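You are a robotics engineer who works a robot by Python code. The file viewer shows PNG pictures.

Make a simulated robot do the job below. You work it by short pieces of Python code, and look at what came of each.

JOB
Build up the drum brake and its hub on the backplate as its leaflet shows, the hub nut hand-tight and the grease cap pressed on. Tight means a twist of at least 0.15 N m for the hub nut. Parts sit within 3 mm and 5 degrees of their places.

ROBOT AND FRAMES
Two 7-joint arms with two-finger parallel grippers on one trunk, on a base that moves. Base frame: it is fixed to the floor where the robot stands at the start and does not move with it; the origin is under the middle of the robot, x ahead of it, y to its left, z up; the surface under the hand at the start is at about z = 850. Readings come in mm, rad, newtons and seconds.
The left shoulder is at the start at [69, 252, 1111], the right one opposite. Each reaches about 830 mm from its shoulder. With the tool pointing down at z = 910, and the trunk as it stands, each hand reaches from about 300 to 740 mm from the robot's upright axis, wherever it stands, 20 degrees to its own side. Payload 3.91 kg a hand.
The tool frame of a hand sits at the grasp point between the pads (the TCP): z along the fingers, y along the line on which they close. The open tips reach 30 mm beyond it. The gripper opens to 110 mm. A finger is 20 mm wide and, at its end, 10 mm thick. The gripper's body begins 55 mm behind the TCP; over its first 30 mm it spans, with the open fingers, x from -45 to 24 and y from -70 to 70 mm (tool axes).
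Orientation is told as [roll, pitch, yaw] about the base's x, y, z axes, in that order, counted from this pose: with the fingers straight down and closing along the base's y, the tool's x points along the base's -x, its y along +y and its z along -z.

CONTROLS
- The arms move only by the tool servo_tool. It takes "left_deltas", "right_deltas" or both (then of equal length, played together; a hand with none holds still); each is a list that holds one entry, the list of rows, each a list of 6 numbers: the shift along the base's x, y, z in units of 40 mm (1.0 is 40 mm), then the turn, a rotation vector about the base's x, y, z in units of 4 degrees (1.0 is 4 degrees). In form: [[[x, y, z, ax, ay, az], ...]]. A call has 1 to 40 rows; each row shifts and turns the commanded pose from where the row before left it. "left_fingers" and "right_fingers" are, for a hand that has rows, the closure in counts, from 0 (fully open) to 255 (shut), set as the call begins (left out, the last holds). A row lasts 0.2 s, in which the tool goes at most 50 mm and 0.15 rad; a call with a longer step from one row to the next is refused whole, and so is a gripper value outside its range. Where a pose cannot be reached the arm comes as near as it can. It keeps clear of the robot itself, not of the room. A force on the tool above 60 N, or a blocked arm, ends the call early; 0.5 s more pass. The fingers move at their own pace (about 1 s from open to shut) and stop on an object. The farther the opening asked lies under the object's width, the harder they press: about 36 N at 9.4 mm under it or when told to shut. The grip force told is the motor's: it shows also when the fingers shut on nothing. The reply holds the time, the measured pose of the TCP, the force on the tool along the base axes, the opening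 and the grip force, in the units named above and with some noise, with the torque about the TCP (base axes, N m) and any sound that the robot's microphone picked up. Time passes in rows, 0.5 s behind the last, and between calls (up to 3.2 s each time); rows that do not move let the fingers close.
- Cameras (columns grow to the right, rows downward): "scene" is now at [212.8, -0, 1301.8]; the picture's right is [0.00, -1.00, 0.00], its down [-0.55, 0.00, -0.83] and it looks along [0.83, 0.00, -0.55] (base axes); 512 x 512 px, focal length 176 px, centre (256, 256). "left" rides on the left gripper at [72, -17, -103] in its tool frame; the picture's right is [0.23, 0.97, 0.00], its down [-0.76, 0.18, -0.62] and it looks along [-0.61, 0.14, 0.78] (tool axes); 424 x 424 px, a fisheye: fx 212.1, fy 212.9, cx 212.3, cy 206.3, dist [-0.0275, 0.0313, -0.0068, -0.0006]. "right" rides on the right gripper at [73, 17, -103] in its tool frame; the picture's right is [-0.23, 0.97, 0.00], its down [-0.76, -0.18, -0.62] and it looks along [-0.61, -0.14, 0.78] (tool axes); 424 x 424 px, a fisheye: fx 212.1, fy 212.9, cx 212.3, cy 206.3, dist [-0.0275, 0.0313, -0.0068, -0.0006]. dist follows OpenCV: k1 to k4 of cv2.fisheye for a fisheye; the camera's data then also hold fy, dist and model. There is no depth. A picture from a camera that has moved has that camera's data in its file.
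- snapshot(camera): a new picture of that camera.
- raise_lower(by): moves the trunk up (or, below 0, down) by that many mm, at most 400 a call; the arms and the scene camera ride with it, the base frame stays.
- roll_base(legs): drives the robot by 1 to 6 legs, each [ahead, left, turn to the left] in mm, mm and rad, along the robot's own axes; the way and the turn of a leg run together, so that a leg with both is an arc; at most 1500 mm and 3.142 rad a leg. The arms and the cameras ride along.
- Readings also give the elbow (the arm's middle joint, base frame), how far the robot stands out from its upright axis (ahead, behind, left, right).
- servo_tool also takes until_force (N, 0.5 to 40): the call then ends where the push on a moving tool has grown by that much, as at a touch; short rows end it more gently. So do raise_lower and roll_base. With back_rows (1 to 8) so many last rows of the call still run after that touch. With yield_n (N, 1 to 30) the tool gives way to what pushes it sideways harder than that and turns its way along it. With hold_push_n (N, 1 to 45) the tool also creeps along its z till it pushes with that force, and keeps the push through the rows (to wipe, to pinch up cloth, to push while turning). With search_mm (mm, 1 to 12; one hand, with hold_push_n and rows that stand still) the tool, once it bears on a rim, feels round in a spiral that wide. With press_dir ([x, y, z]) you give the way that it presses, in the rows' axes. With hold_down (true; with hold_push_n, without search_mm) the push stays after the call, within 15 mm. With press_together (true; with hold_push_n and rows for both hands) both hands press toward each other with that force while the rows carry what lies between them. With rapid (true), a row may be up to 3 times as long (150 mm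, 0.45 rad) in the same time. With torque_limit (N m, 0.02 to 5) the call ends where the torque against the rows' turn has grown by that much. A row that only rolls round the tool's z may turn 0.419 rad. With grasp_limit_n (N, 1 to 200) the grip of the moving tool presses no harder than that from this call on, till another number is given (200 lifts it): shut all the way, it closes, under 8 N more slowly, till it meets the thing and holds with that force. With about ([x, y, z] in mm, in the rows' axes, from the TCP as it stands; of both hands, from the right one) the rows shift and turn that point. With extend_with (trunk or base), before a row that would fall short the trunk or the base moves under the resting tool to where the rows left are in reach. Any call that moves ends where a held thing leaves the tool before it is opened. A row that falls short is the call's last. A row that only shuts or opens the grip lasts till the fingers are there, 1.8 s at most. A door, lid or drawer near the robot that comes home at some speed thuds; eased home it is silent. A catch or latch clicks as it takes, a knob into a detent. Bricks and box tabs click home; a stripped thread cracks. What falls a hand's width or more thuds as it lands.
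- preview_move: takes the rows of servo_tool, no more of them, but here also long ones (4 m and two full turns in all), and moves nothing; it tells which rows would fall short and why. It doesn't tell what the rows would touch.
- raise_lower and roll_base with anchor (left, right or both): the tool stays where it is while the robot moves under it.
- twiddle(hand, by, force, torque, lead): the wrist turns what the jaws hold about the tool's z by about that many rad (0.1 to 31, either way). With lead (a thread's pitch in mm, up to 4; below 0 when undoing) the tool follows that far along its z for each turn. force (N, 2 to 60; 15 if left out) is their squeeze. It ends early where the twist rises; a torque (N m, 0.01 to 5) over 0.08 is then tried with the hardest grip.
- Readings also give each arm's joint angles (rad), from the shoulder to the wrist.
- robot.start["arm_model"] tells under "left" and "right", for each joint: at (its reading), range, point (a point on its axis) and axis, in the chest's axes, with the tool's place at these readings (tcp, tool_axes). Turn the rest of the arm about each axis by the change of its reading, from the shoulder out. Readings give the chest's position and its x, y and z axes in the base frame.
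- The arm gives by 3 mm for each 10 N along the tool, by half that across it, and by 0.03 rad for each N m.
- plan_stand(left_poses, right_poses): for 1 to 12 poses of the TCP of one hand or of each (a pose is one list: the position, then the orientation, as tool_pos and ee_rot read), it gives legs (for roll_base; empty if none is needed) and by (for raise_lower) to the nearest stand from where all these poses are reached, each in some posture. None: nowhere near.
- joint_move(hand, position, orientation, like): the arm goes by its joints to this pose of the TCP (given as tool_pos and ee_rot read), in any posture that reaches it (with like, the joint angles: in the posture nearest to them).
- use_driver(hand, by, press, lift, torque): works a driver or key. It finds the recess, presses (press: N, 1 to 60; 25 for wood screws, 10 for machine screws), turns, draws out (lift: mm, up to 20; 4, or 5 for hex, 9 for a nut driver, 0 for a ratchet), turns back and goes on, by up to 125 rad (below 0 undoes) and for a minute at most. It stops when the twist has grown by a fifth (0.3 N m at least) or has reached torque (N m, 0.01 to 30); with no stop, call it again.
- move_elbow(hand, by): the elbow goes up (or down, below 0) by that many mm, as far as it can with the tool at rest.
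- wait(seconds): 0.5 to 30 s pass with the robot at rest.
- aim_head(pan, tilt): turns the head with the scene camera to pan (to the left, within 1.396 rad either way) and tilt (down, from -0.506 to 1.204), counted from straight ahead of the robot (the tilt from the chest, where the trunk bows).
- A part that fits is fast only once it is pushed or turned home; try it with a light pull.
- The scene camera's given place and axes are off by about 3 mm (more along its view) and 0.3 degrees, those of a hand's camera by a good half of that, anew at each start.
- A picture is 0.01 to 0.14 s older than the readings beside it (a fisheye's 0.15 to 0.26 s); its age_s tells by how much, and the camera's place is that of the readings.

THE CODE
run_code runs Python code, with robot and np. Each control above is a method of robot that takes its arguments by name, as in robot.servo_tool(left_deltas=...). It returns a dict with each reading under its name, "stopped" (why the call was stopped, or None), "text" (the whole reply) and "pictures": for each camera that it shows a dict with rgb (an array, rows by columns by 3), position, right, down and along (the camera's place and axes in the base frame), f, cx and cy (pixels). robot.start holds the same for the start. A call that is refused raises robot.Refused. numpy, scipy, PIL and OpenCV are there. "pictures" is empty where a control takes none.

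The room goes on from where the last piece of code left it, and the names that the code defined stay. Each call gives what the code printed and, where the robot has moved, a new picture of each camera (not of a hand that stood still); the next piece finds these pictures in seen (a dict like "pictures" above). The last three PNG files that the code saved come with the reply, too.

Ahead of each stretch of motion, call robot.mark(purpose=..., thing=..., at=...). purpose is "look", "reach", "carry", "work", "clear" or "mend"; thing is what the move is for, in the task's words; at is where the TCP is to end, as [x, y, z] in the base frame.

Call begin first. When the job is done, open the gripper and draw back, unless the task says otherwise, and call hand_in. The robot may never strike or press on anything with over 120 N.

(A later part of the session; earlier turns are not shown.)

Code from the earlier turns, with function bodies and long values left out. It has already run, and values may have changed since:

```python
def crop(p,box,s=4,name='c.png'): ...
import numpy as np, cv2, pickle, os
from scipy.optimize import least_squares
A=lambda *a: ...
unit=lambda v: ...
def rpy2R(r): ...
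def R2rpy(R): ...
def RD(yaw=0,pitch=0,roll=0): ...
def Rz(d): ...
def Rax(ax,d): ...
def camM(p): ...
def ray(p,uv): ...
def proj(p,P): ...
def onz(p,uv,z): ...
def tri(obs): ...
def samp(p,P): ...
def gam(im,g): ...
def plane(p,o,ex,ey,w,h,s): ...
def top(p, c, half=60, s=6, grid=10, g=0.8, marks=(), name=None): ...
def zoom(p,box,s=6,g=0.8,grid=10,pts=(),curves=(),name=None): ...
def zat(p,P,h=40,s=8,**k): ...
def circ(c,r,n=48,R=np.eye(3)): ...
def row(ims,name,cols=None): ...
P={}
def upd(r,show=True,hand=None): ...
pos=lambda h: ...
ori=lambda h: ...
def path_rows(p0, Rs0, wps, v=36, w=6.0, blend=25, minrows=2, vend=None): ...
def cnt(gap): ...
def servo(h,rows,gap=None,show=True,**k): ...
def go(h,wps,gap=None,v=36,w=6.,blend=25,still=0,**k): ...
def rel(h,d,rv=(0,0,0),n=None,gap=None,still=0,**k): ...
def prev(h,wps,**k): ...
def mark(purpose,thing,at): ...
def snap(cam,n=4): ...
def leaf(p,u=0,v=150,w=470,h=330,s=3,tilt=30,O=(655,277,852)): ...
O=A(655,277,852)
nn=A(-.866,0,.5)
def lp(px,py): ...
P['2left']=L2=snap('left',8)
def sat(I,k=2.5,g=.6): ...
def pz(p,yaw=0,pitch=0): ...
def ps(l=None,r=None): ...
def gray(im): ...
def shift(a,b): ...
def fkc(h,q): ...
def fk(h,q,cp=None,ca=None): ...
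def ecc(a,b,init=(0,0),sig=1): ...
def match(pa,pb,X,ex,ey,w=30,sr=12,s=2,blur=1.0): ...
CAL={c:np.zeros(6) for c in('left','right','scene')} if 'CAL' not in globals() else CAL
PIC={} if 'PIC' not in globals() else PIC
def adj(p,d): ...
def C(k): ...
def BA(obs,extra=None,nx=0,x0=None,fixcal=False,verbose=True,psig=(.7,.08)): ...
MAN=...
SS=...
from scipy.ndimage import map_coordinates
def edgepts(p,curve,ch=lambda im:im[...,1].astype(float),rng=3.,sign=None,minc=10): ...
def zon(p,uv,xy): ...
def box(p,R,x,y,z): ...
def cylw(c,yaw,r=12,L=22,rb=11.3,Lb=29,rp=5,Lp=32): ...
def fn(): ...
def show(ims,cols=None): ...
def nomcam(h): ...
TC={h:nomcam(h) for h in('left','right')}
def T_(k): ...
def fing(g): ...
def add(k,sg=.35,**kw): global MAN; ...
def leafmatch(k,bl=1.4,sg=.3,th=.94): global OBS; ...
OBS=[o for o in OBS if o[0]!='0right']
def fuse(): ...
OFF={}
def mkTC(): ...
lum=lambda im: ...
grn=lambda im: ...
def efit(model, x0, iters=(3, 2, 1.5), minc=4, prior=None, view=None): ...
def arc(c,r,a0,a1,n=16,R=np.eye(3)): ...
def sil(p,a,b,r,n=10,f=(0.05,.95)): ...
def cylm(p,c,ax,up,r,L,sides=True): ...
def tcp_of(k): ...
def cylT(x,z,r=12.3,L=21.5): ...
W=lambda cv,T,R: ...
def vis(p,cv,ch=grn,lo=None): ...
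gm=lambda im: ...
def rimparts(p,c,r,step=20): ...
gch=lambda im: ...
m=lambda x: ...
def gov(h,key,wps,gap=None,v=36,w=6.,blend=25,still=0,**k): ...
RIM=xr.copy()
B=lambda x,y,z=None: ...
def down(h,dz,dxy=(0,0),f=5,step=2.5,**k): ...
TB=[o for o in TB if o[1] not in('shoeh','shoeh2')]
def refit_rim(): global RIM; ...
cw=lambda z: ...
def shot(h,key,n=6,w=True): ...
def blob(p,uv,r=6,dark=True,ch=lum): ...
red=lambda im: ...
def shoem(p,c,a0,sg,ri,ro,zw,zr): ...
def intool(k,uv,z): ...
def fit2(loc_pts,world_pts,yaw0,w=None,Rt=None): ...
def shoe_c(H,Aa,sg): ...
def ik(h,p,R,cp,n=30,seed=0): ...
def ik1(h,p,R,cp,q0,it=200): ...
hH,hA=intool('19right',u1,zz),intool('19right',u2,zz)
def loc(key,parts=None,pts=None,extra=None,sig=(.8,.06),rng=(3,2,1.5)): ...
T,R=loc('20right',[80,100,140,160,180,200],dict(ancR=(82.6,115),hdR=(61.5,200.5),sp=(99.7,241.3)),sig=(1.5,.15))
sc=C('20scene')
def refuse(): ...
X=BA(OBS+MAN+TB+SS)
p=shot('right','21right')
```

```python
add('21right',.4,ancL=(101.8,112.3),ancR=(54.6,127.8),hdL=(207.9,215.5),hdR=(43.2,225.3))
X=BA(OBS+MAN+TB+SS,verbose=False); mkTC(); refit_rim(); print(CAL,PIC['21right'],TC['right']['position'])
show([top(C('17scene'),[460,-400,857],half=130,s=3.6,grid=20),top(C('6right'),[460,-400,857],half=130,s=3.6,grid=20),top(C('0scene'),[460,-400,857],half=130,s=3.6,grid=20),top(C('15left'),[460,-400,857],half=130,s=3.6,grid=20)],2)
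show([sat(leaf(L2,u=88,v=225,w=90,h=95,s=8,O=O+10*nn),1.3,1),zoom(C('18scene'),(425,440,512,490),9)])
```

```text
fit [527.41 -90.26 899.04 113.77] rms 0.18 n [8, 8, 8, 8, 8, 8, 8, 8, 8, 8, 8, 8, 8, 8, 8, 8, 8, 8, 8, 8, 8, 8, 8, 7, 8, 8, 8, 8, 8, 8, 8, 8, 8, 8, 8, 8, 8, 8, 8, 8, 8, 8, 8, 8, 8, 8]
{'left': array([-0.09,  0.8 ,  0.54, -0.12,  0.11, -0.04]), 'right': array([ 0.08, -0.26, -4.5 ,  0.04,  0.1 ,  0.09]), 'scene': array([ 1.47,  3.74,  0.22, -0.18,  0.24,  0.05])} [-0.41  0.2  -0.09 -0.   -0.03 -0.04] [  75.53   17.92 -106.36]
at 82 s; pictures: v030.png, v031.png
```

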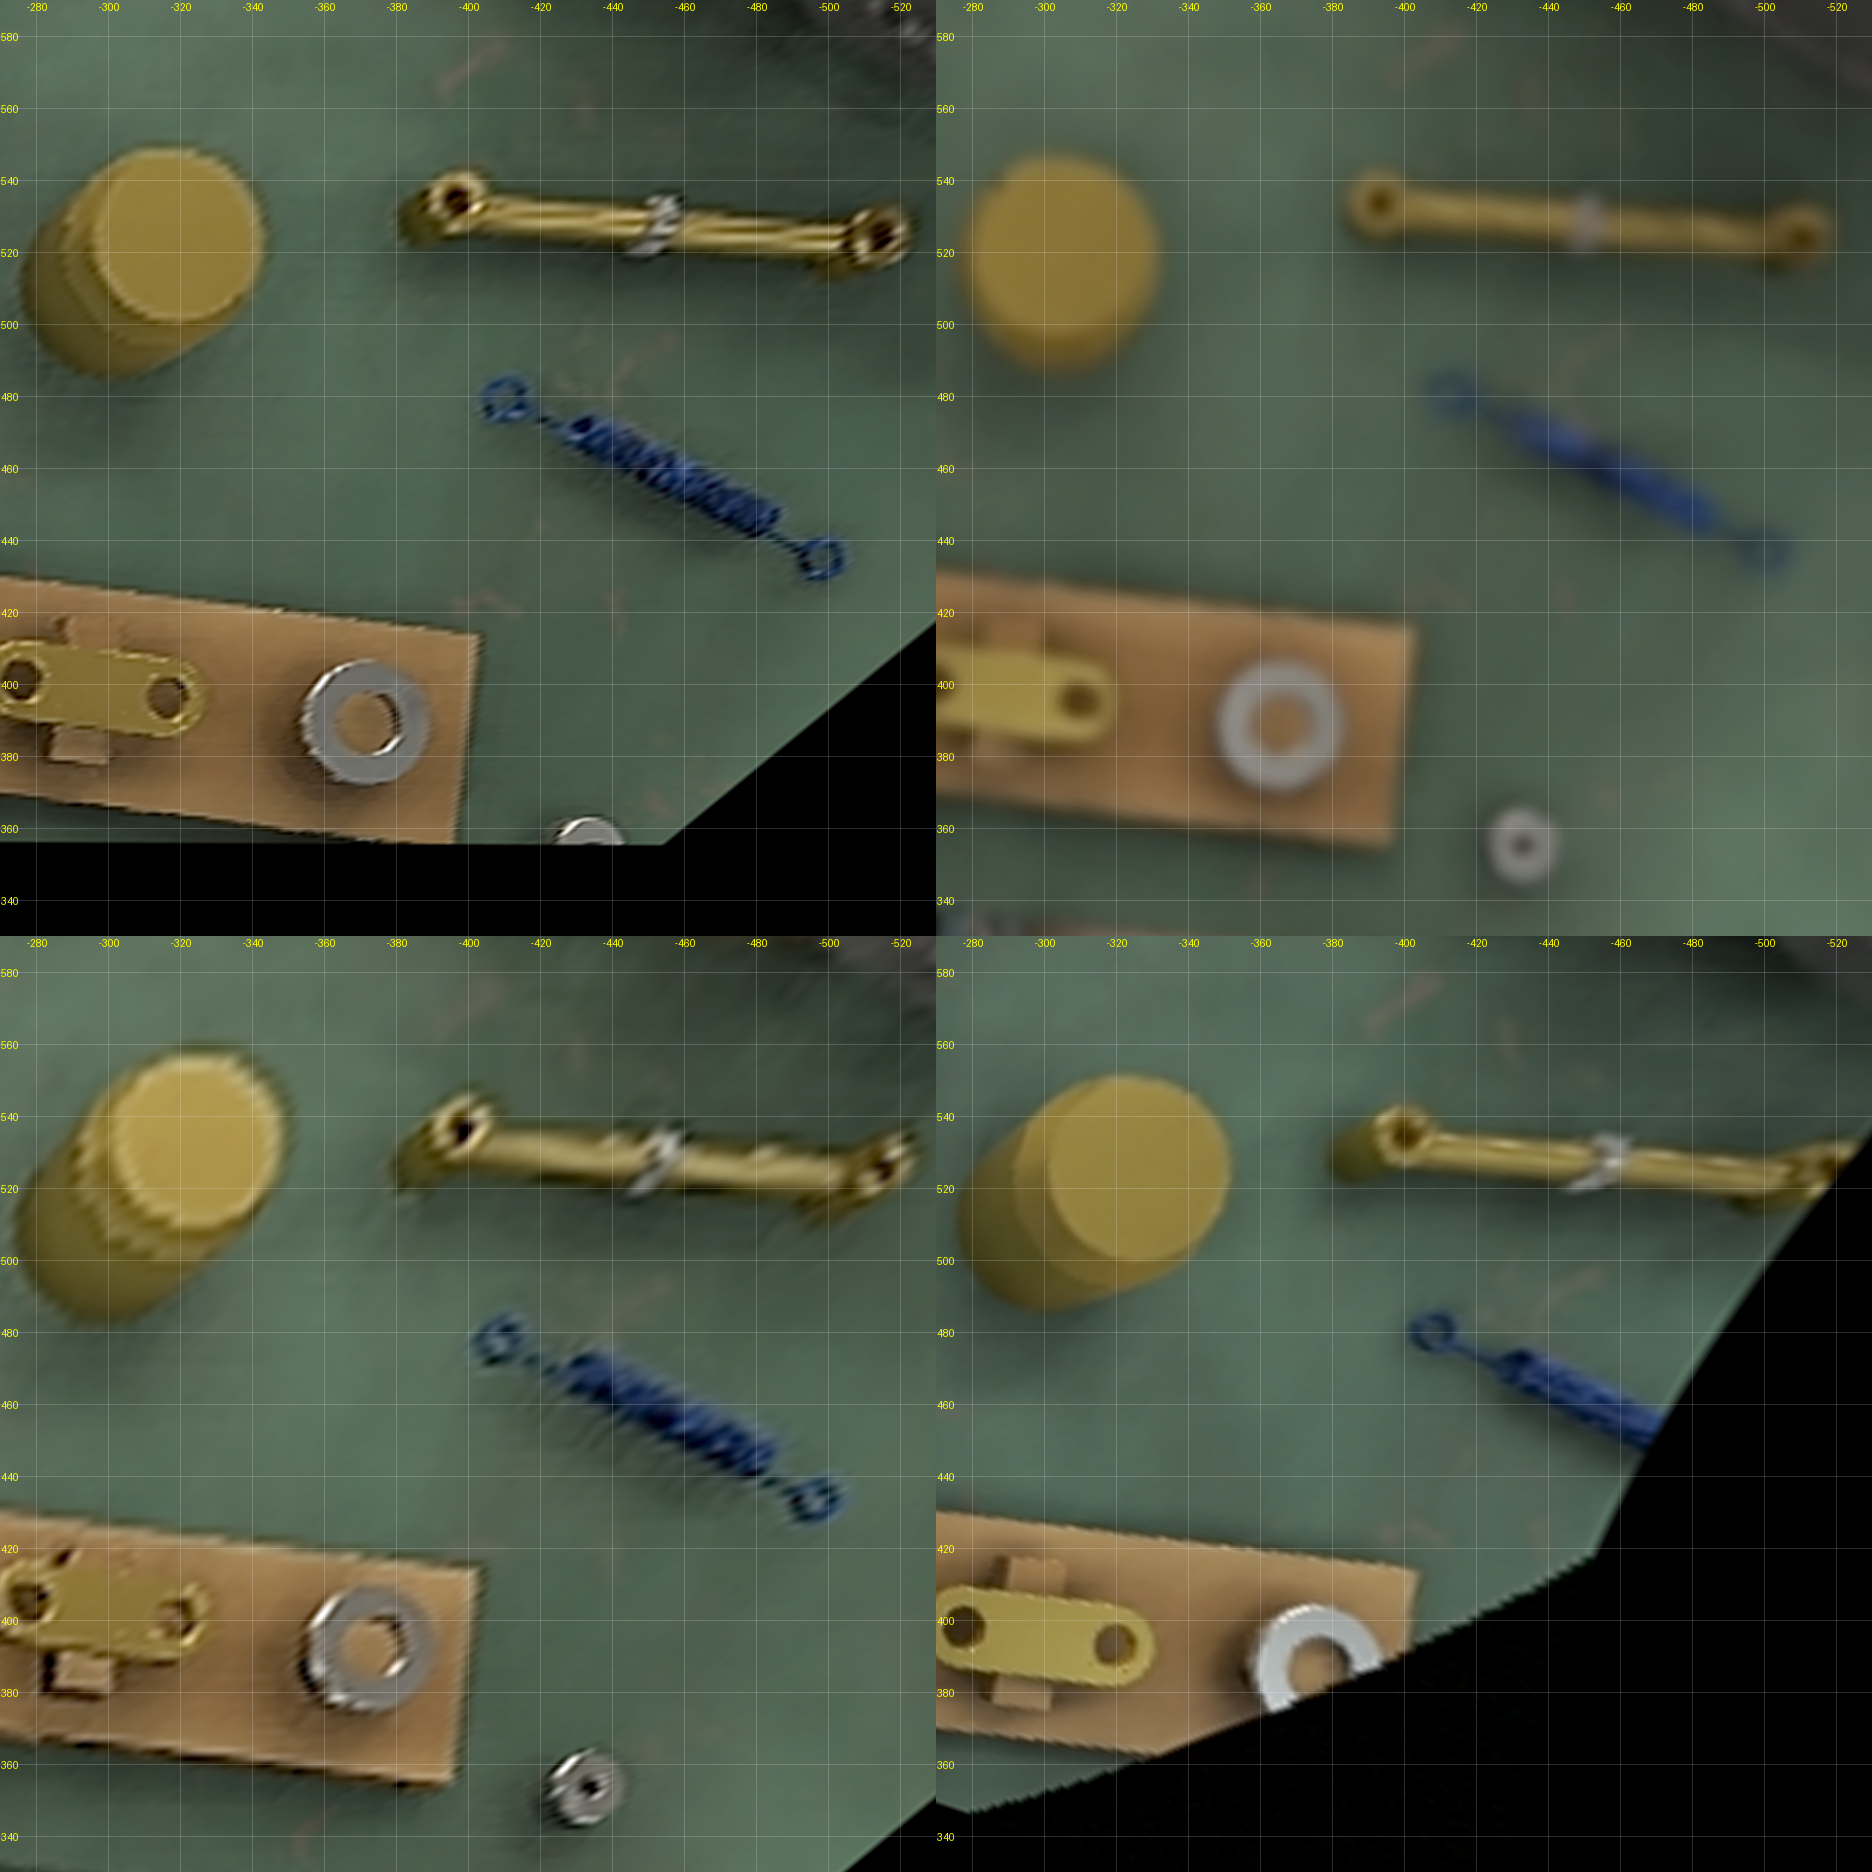

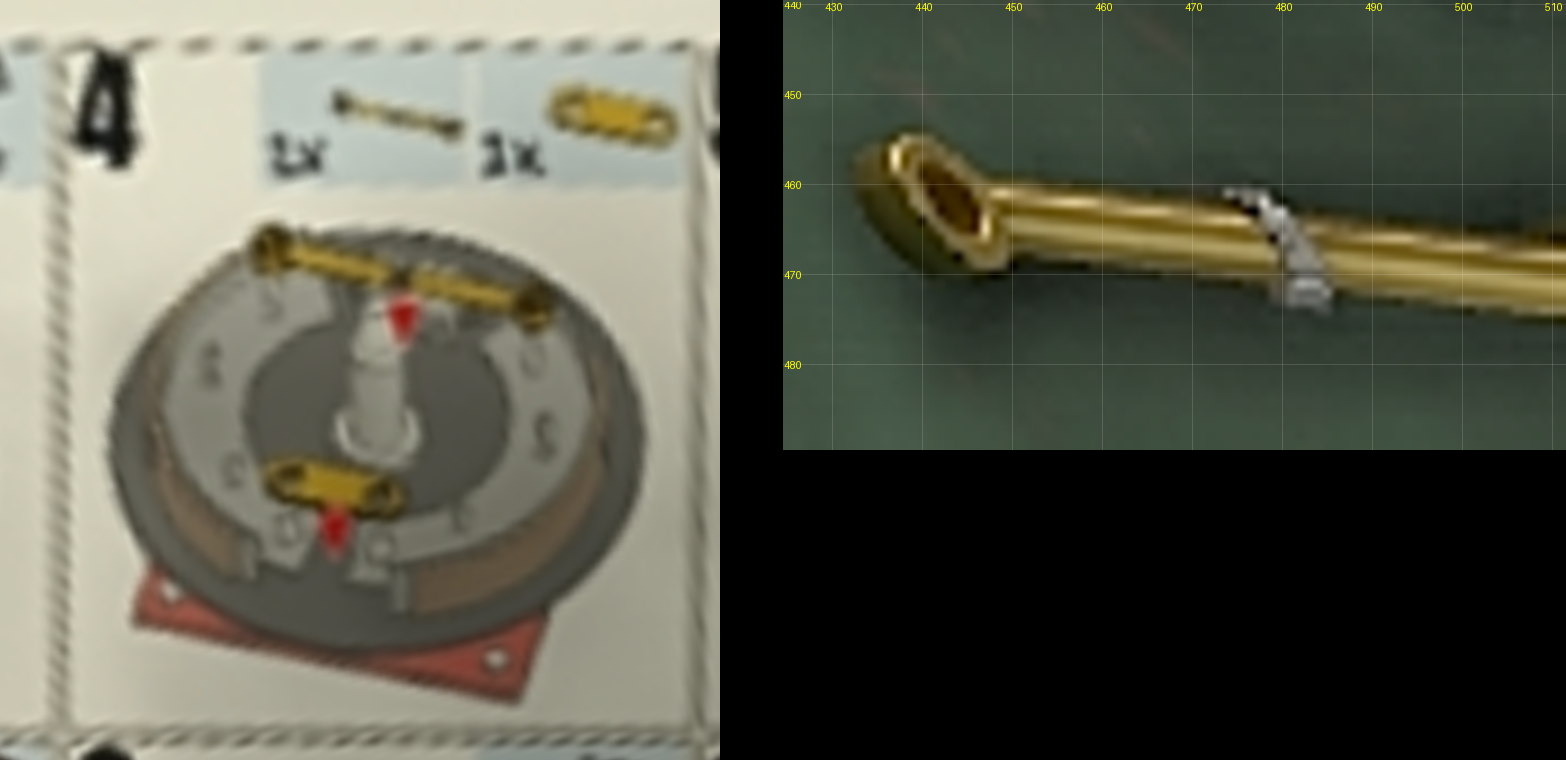

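```python
show([zoom(C('17scene'),(360,272,500,366),7,g=.8),zoom(C('6right'),(92,145,202,240),7,g=.8)])
```

```text
at 82 s; pictures: v032.png
```

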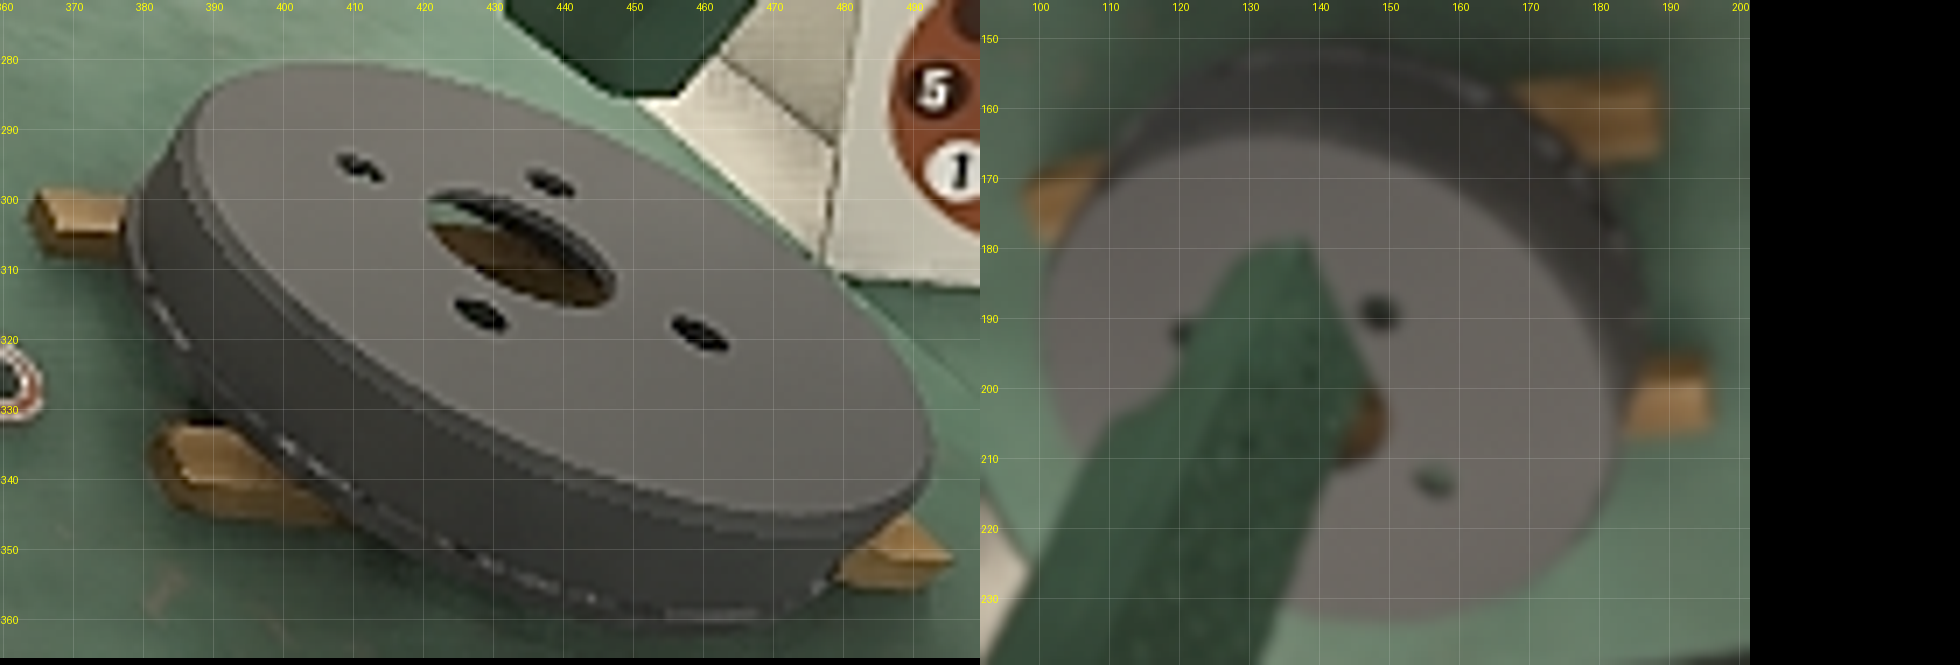

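```python
sc=C('17scene'); r6=C('6right'); s0=C('0scene')
d1=tri([(sc,(428.2,316.4)),(r6,(148.4,189.3)),(s0,(420.2,278.8))]); d2=tri([(sc,(410.9,295.5)),(r6,(156,213.3)),(s0,(406.5,265.2))]); print(d1,d2)
zt=(d1[0][2]+d2[0][2])/2
DH=np.array([onz(sc,uv,zt) for uv in((428.2,316.4),(410.9,295.5),(438.3,297.8),(459.2,319.2))]); dc=DH.mean(0); print(DH,dc,np.linalg.norm(DH-dc,axis=1),np.degrees(np.arctan2((DH-dc)[:,1],(DH-dc)[:,0])))
show([top(sc,dc,half=140,s=3,grid=20,marks=[(dc[0],dc[1],104),(dc[0],dc[1],29)]),zoom(sc,(360,272,500,366),7,curves=[circ([dc[0],dc[1],875],111),circ([dc[0],dc[1],zt-3],107)])])
```

```text
(array([ 630.48, -520.68,  930.99]), [0.15, 0.25, 0.33]) (array([ 702.46, -530.97,  929.58]), [0.02, 0.07, 0.09])
[[ 631.29 -521.44  930.29]
 [ 701.74 -530.11  930.29]
 [ 692.84 -600.57  930.29]
 [ 622.82 -591.38  930.29]] [ 662.17 -560.88  930.29] [50.09 50.12 50.16 49.79] [ 128.06   37.86  -52.31 -142.22]
at 82 s; pictures: v033.png
```

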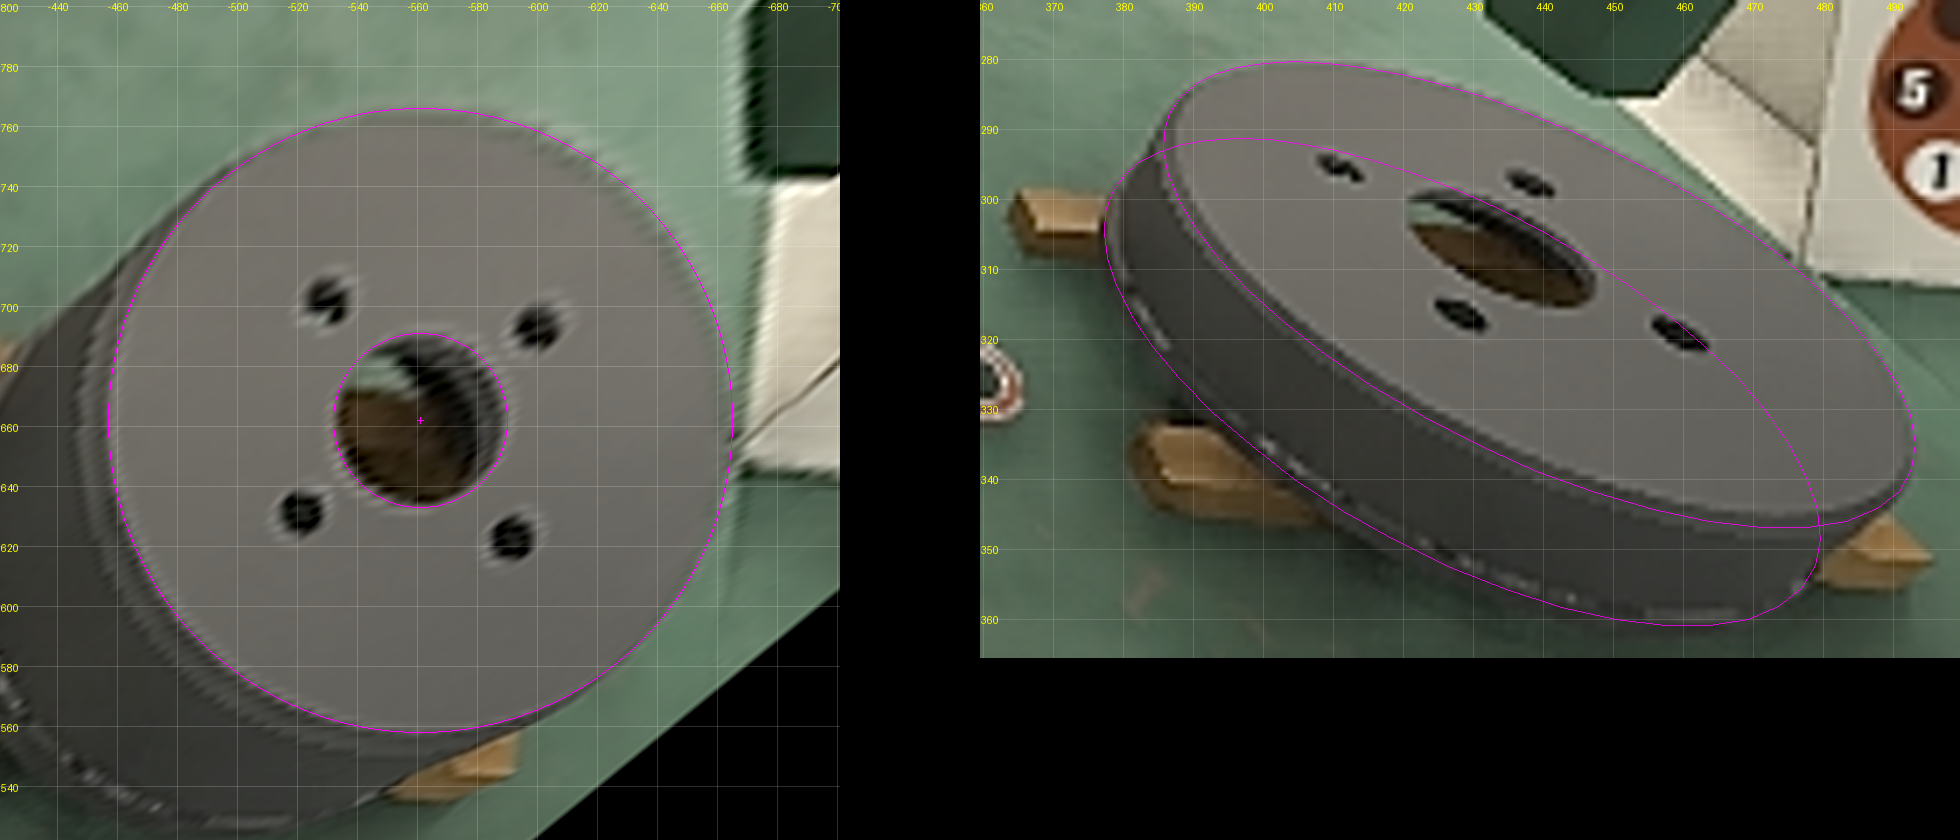

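```python
mark('clear','brake shoe',[527,-13,1040])
rel('right',[0,0,-.8],n=2,gap=58)
q=pos('right')
mark('reach','strut',[523.5,-486.6,925])
r1=path_rows(q,ori('right'),[(q+A(0,0,112),None),([520,-200,1050],RD(-40)),([523.5,-470,990],RD(-95)),([523.5,-486.6,925],None)],blend=22)
servo('right',r1[:5],show=False); servo('right',r1[5:],gap=30)
p=shot('right','22right'); shot('scene','22scene',w=False); shot('left','22left',w=False)
show([zoom(p,(130,0,310,220),4),zoom(C('22scene'),(205,315,315,430),8)])
```

```text
right pos [527.  -13.1 934.7] rpy [-0.34 -0.29  0.4 ] F [ 0.4 -0.2 -0.5] T [ 0.02 -0.01 -0.03] gap 57.6 gf 0.1
   t=83.0 stopped: None ["right joints allow a turn about the tool's z of: [4.712, -1.571]"]
right pos [ 526.4 -488.3  922.9] rpy [  0.23   0.   -94.94] F [0.3 0.  0.3] T [ 0.04 -0.02 -0.01] gap 30.8 gf 0.1
   t=88.3 stopped: None ["right joints allow a turn about the tool's z of: [3.665, -2.094]"]
at 89 s; pictures: scene, right, v034.png
```

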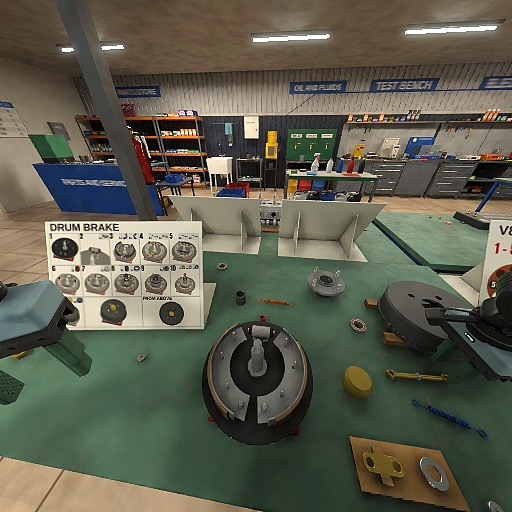

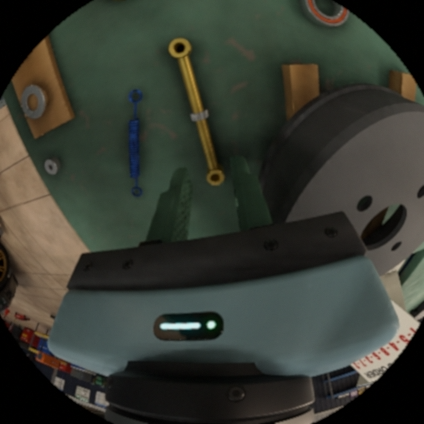

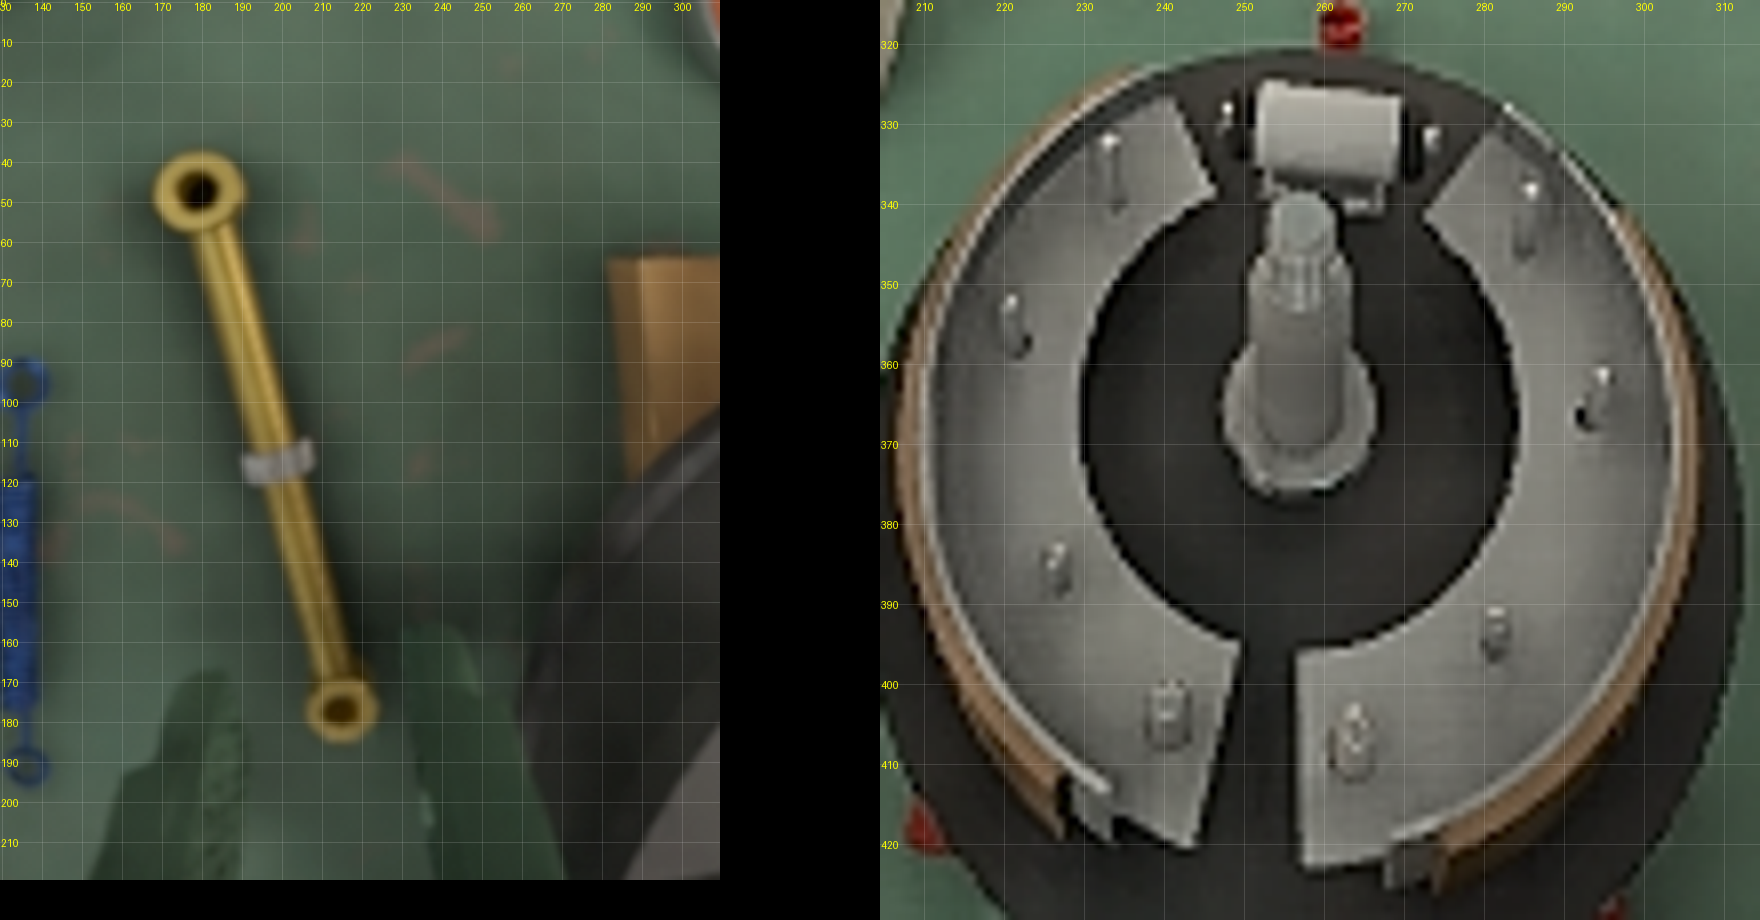

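```python
show([zoom(C('17scene'),(382,362,492,445),9,g=.7,grid=5),zoom(C('22right'),(10,70,160,205),6,g=.7)])
show([zoom(C('17scene'),(355,445,455,500),9,g=.9,grid=5),zoom(C('22left'),(0,10,120,140),7,g=.8)])
```

```text
at 89 s; pictures: v035.png, v036.png
```

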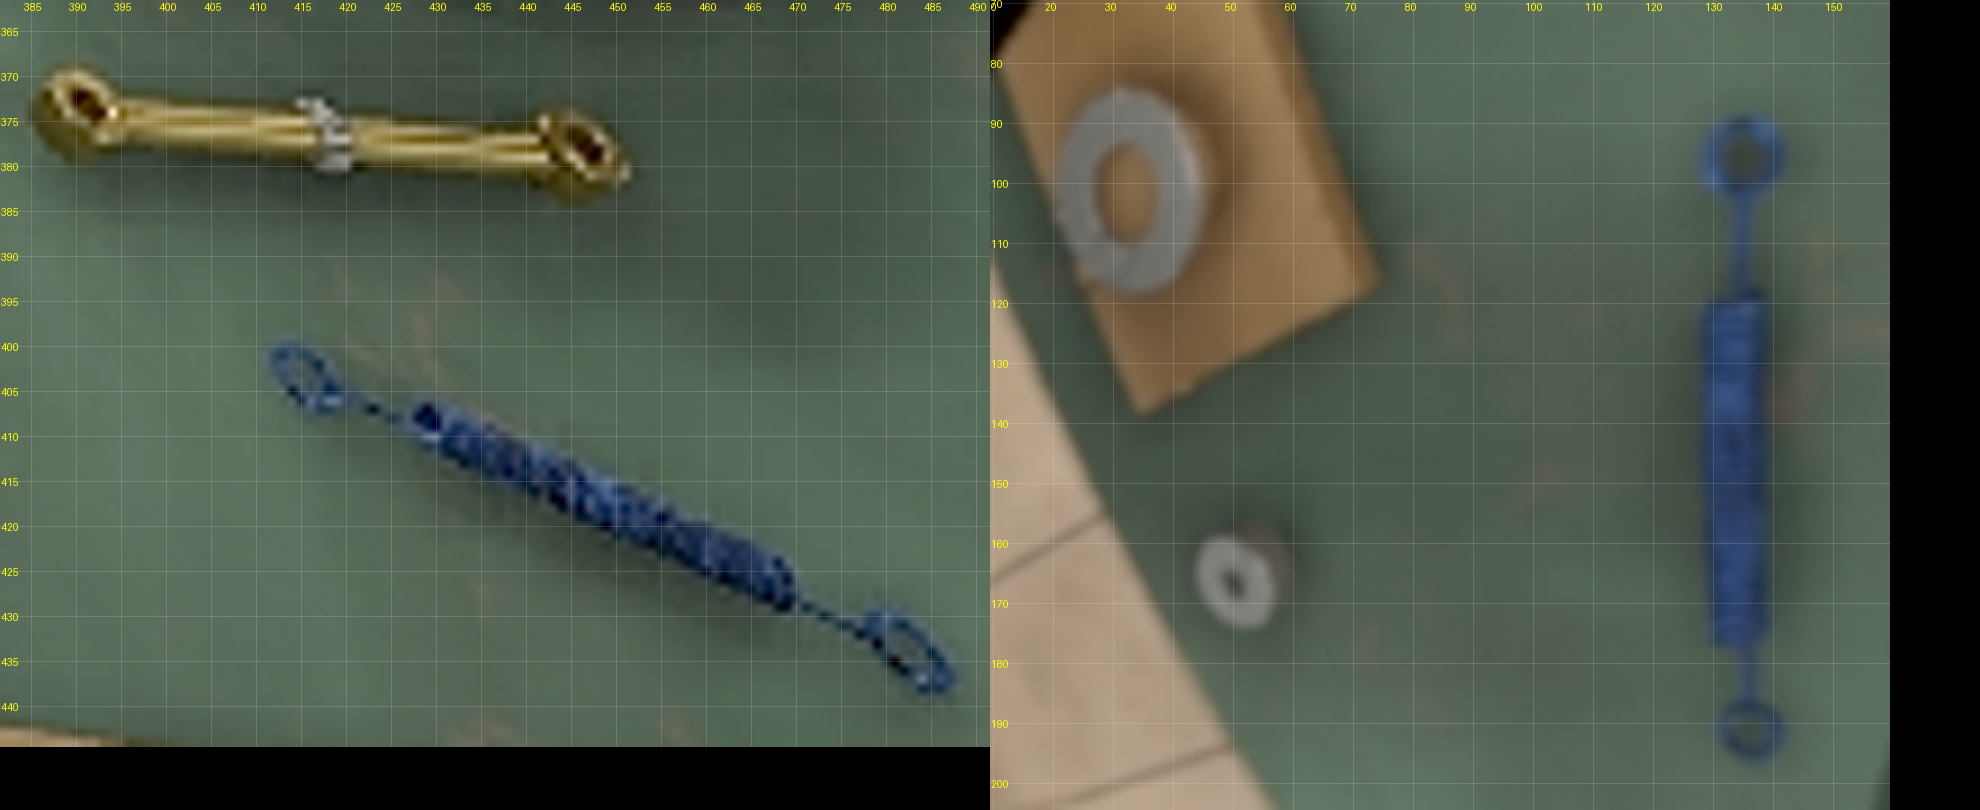

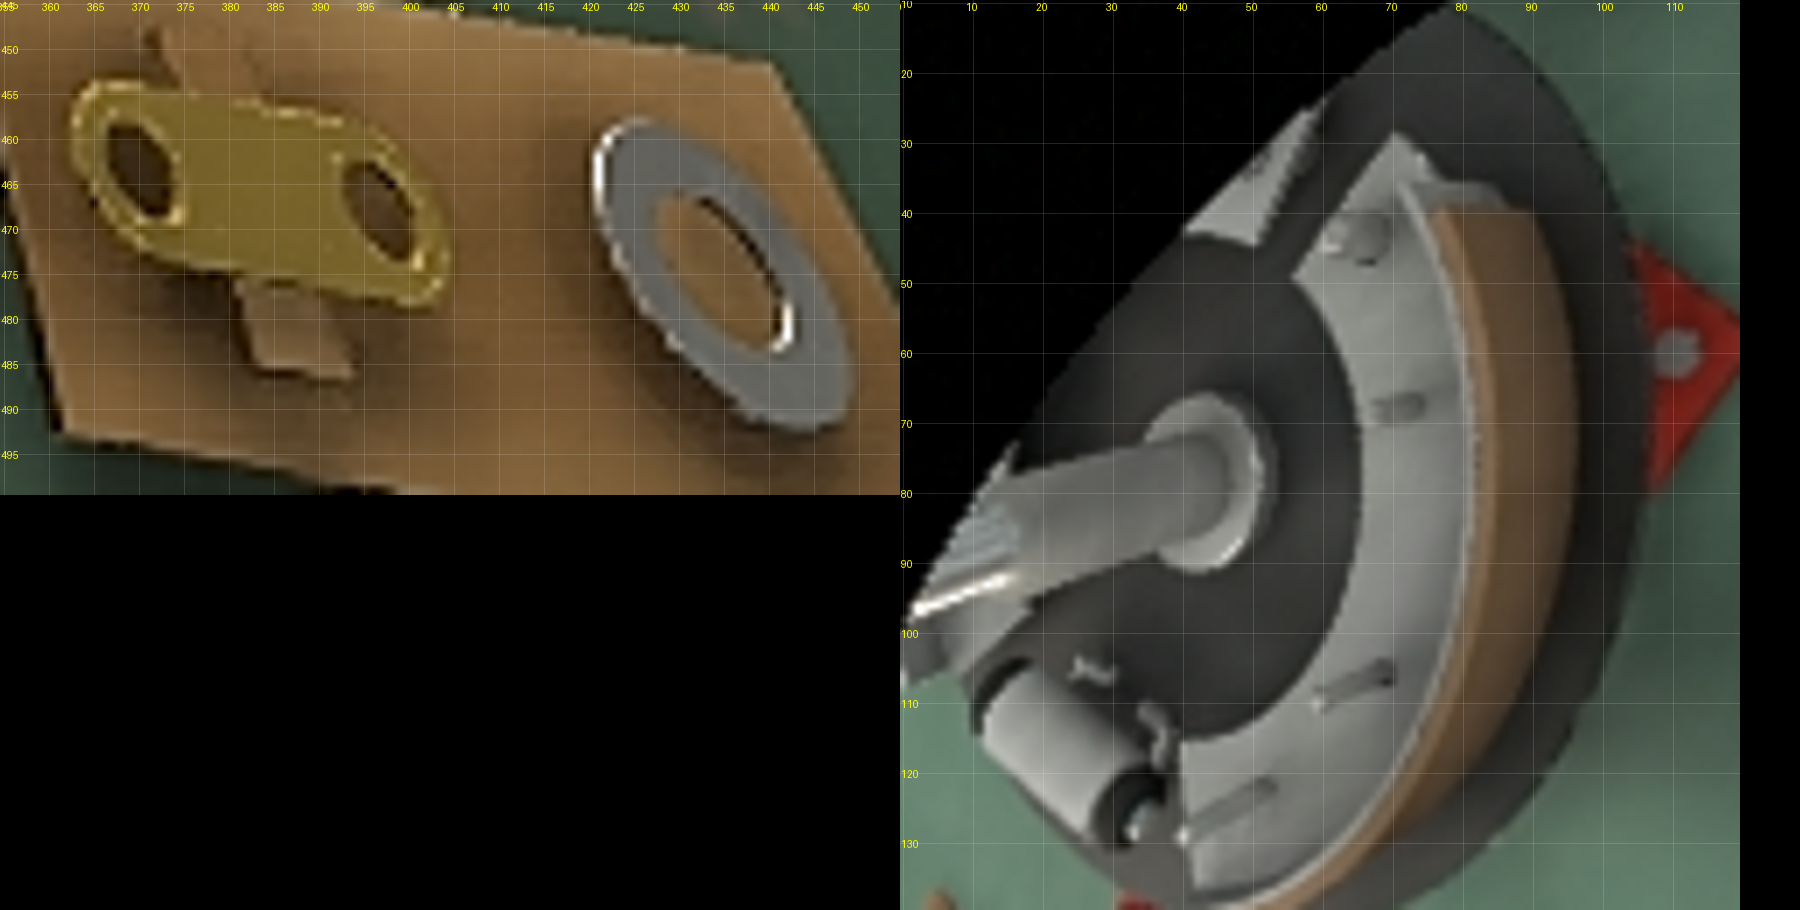

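```python
p=C('22right')
add('17scene',.35,stL=(390.9,373.1),stR=(446.4,377.6),blL=(415.2,403.5),blR=(482.4,434),wsh=(434.9,474.8),brdF=(440.3,451.5),apL=(370.1,463.4),apR=(396.6,467.8),hdL=(220.8,353.3),ancL=(240.6,403.3),sp=(257.1,343.2))
MAN=[o for o in MAN if not(o[0]=='17scene' and o[1] in('hdL','ancL','sp'))]
leafmatch('17scene'); leafmatch('22scene')
add('22right',.35,stL=(179.0,47.2),stR=(214.7,176.8),blL=(135,95.7),blR=(136.1,191),wsh=(32.4,101.3),cupR=(50.3,166.5))
add('22scene',.3,RpegT=(285.8,338.1),LpegT=(233.1,331.9),hdL=(220.8,352.2),hdR=(294.8,361.3),sp=(257.1,342),ancL=(240.5,402.2),ancR=(263.8,405.6),Lpeg2=(226.5,383.5),Rpeg2=(281.4,391.6))
add('22left',.5,LpegT=(39.7,128.3),hdL=(59.2,109.3),ancL=(61.6,43),Lpeg2=(67.3,68))
add('21right',.5,Rpeg2=(39.3,166),Lpeg2=(157,139.8))
add('16left',.4,Rpeg2=(267.5,136.6))
for k in('15left','6right'):
    pass
X=BA(OBS+MAN+TB+SS,verbose=False); mkTC(); refit_rim(); print(CAL,PIC['22right'],TC['right']['position'])
for n in X:
    if n.startswith(('st','bl','wsh','cup','Rp','Lp','hd','anc','sp')): print(n,X[n])
print(np.linalg.norm(X['stL']-X['stR']),np.linalg.norm(X['blL']-X['blR']),np.linalg.norm(X['Lpeg2']-X['Rpeg2']))
sc=C('22scene'); print(onz(sc,(285.8,338.1),X['LpegT'][2]),tcp_of('22right')[0])
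```

```text
17scene 54
22scene 52
fit [527.37 -90.13 899.12 113.75] rms 0.17 n [8, 8, 8, 8, 8, 8, 8, 8, 8, 8, 8, 8, 8, 8, 8, 8, 8, 8, 8, 8, 8, 8, 8, 7, 8, 8, 8, 8, 8, 8, 8, 8, 8, 8, 8, 8, 8, 8, 8, 8, 8, 8, 8, 8, 8, 8]
{'left': array([ 0.11,  0.88,  0.56, -0.1 ,  0.09, -0.04]), 'right': array([ 0.23, -0.09, -4.43,  0.08,  0.13,  0.07]), 'scene': array([ 1.17,  3.69,  0.19, -0.19,  0.26,  0.04])} [ 0.17  0.15  0.    0.01  0.02 -0.03] [  75.33   18.03 -106.42]
Lpeg2 [485.3  -34.71 930.84]
LpegT [577.05 -38.51 947.6 ]
Rpeg2 [ 473.37 -133.42  929.95]
RpegT [ 396.67 -101.02 1221.7 ]
ancL [458.98 -61.58 929.45]
ancR [ 454.21 -101.19  929.26]
anch [ 396.59 -295.13  865.74]
blL [ 480.67 -415.56  849.74]
blR [ 435.58 -504.8   850.31]
cupR [ 353.52 -434.68  857.16]
hdL [536.96 -17.25 940.74]
hdR [ 518.88 -163.41  940.93]
sp [527.26 -90.26 993.74]
stL [ 531.74 -393.05  861.99]
stR [ 522.05 -508.98  862.91]
wsh [ 387.67 -366.01  866.  ]
116.3351275378851 99.98259184640152 99.43237959927806
[ 562.53 -152.04  947.6 ] [ 525.4  -487.99  923.72]
at 89 s; pictures: none, as the robot has not moved
```

```python
MAN=[o for o in MAN if o[1]!='RpegT']; X['RpegT']=onz(sc,(285.8,338.1),X['LpegT'][2])
g=A(523.76,-488.55,882.5)
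mark('reach','strut',g)
gov('right','22right',[(g,RD(-94.8))],v=16)
rel('right',[0,0,0],n=1,gap=0)
p=shot('right','23right')
show([zoom(T_('23right'),(130,10,290,240),4,g=.7)])
```

```text
right pos [ 523.7 -488.   884.4] rpy [ -0.17   0.06 -94.88] F [-0.4 -0.7  0.3] T [0.01 0.01 0.01] gap 30.8 gf 0.1
   t=90.2 stopped: None ["right joints allow a turn about the tool's z of: [3.665, -2.094]"]
right pos [ 523.7 -488.1  884.4] rpy [ -0.17   0.06 -94.88] F [ 0.5  0.2 -0.1] T [ 0.03 -0.01 -0.01] gap 7.6 gf 36.1
   t=91.0 stopped: None ["right joints allow a turn about the tool's z of: [3.665, -2.094]"]
at 92 s; pictures: scene, right, v037.png
```

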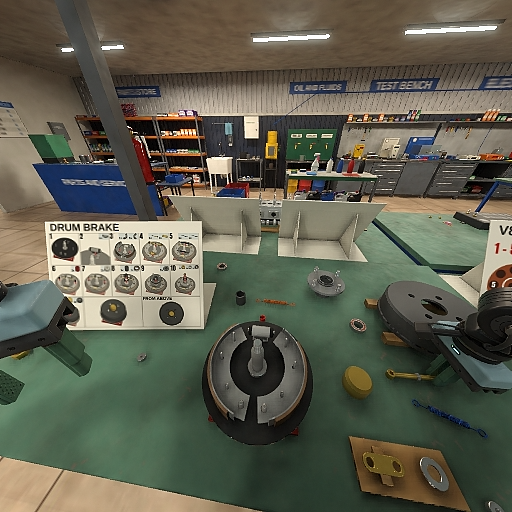

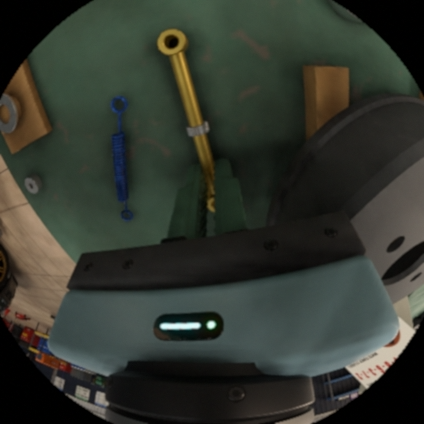

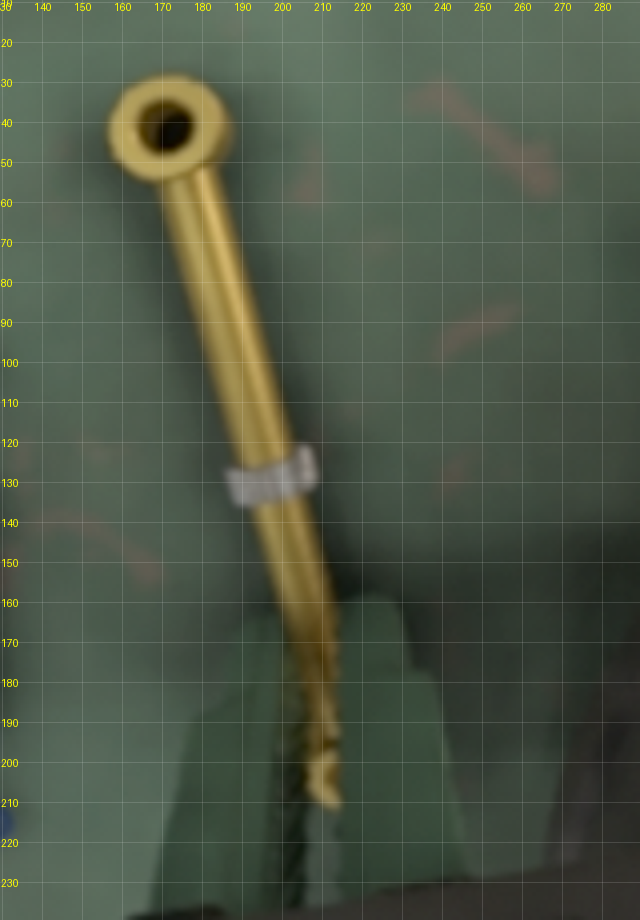

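```python
def ringfit(p,c,r,ch=lum,z=None,a=(0,360),fixr=False,minc=1.5,iters=(3,2,1.2)):
    m=lambda x:[(p,arc([x[0],x[1],c[2]],r if fixr else x[2],a[0],a[1],40),ch,0)]
    x=efit(m,[c[0],c[1]]+([] if fixr else [r]),iters=iters,minc=minc); return A(x[0],x[1],c[2]),(r if fixr else x[2])
t23=T_('23right'); e0=intool('23right',(171.2,41),20.8); eN,rr=ringfit(t23,e0,4); print(e0,eN,rr)
eF=A(eN[0]-115.5,0,20.8)
t=fit2([eN,eF],[X['LpegT'],X['RpegT']],-97)
mark('carry','strut',[t[0],t[1],985])
q=pos('right')
go('right',[(q+A(2,15,110),None),([t[0]-5,t[1]-40,1000],RD(t[2])),([t[0],t[1],985],None)],blend=30)
p=shot('right','24right'); shot('scene','24scene',w=False); shot('left','24left',w=False)
show([zoom(p,(30,0,300,250),4,g=.7,pts=[X[n] for n in('LpegT','RpegT','hdL','hdR','ancL','ancR','sp')],curves=[circ(RIM[:3],RIM[3],90)]),zoom(C('24scene'),(215,300,305,370),10)])
```

```text
fit [95.16 -0.64  4.18] rms 0.21 n [40]
[95.26 -0.41 20.8 ] [95.16 -0.64 20.8 ] 4.177931104285906
pose [ 565.16 -132.4   -97.6 ] res [ 0.07  0.52 -0.07 -0.52]
right pos [ 567.2 -131.9  981.6] rpy [ -0.11  -0.06 -97.63] F [-0.5 -0.5 -2. ] T [-0.02  0.    0.  ] gap 7.6 gf 36.3
   t=95.0 stopped: None ["right joints allow a turn about the tool's z of: [3.316, -2.967]"]
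at 95 s; pictures: scene, right
```

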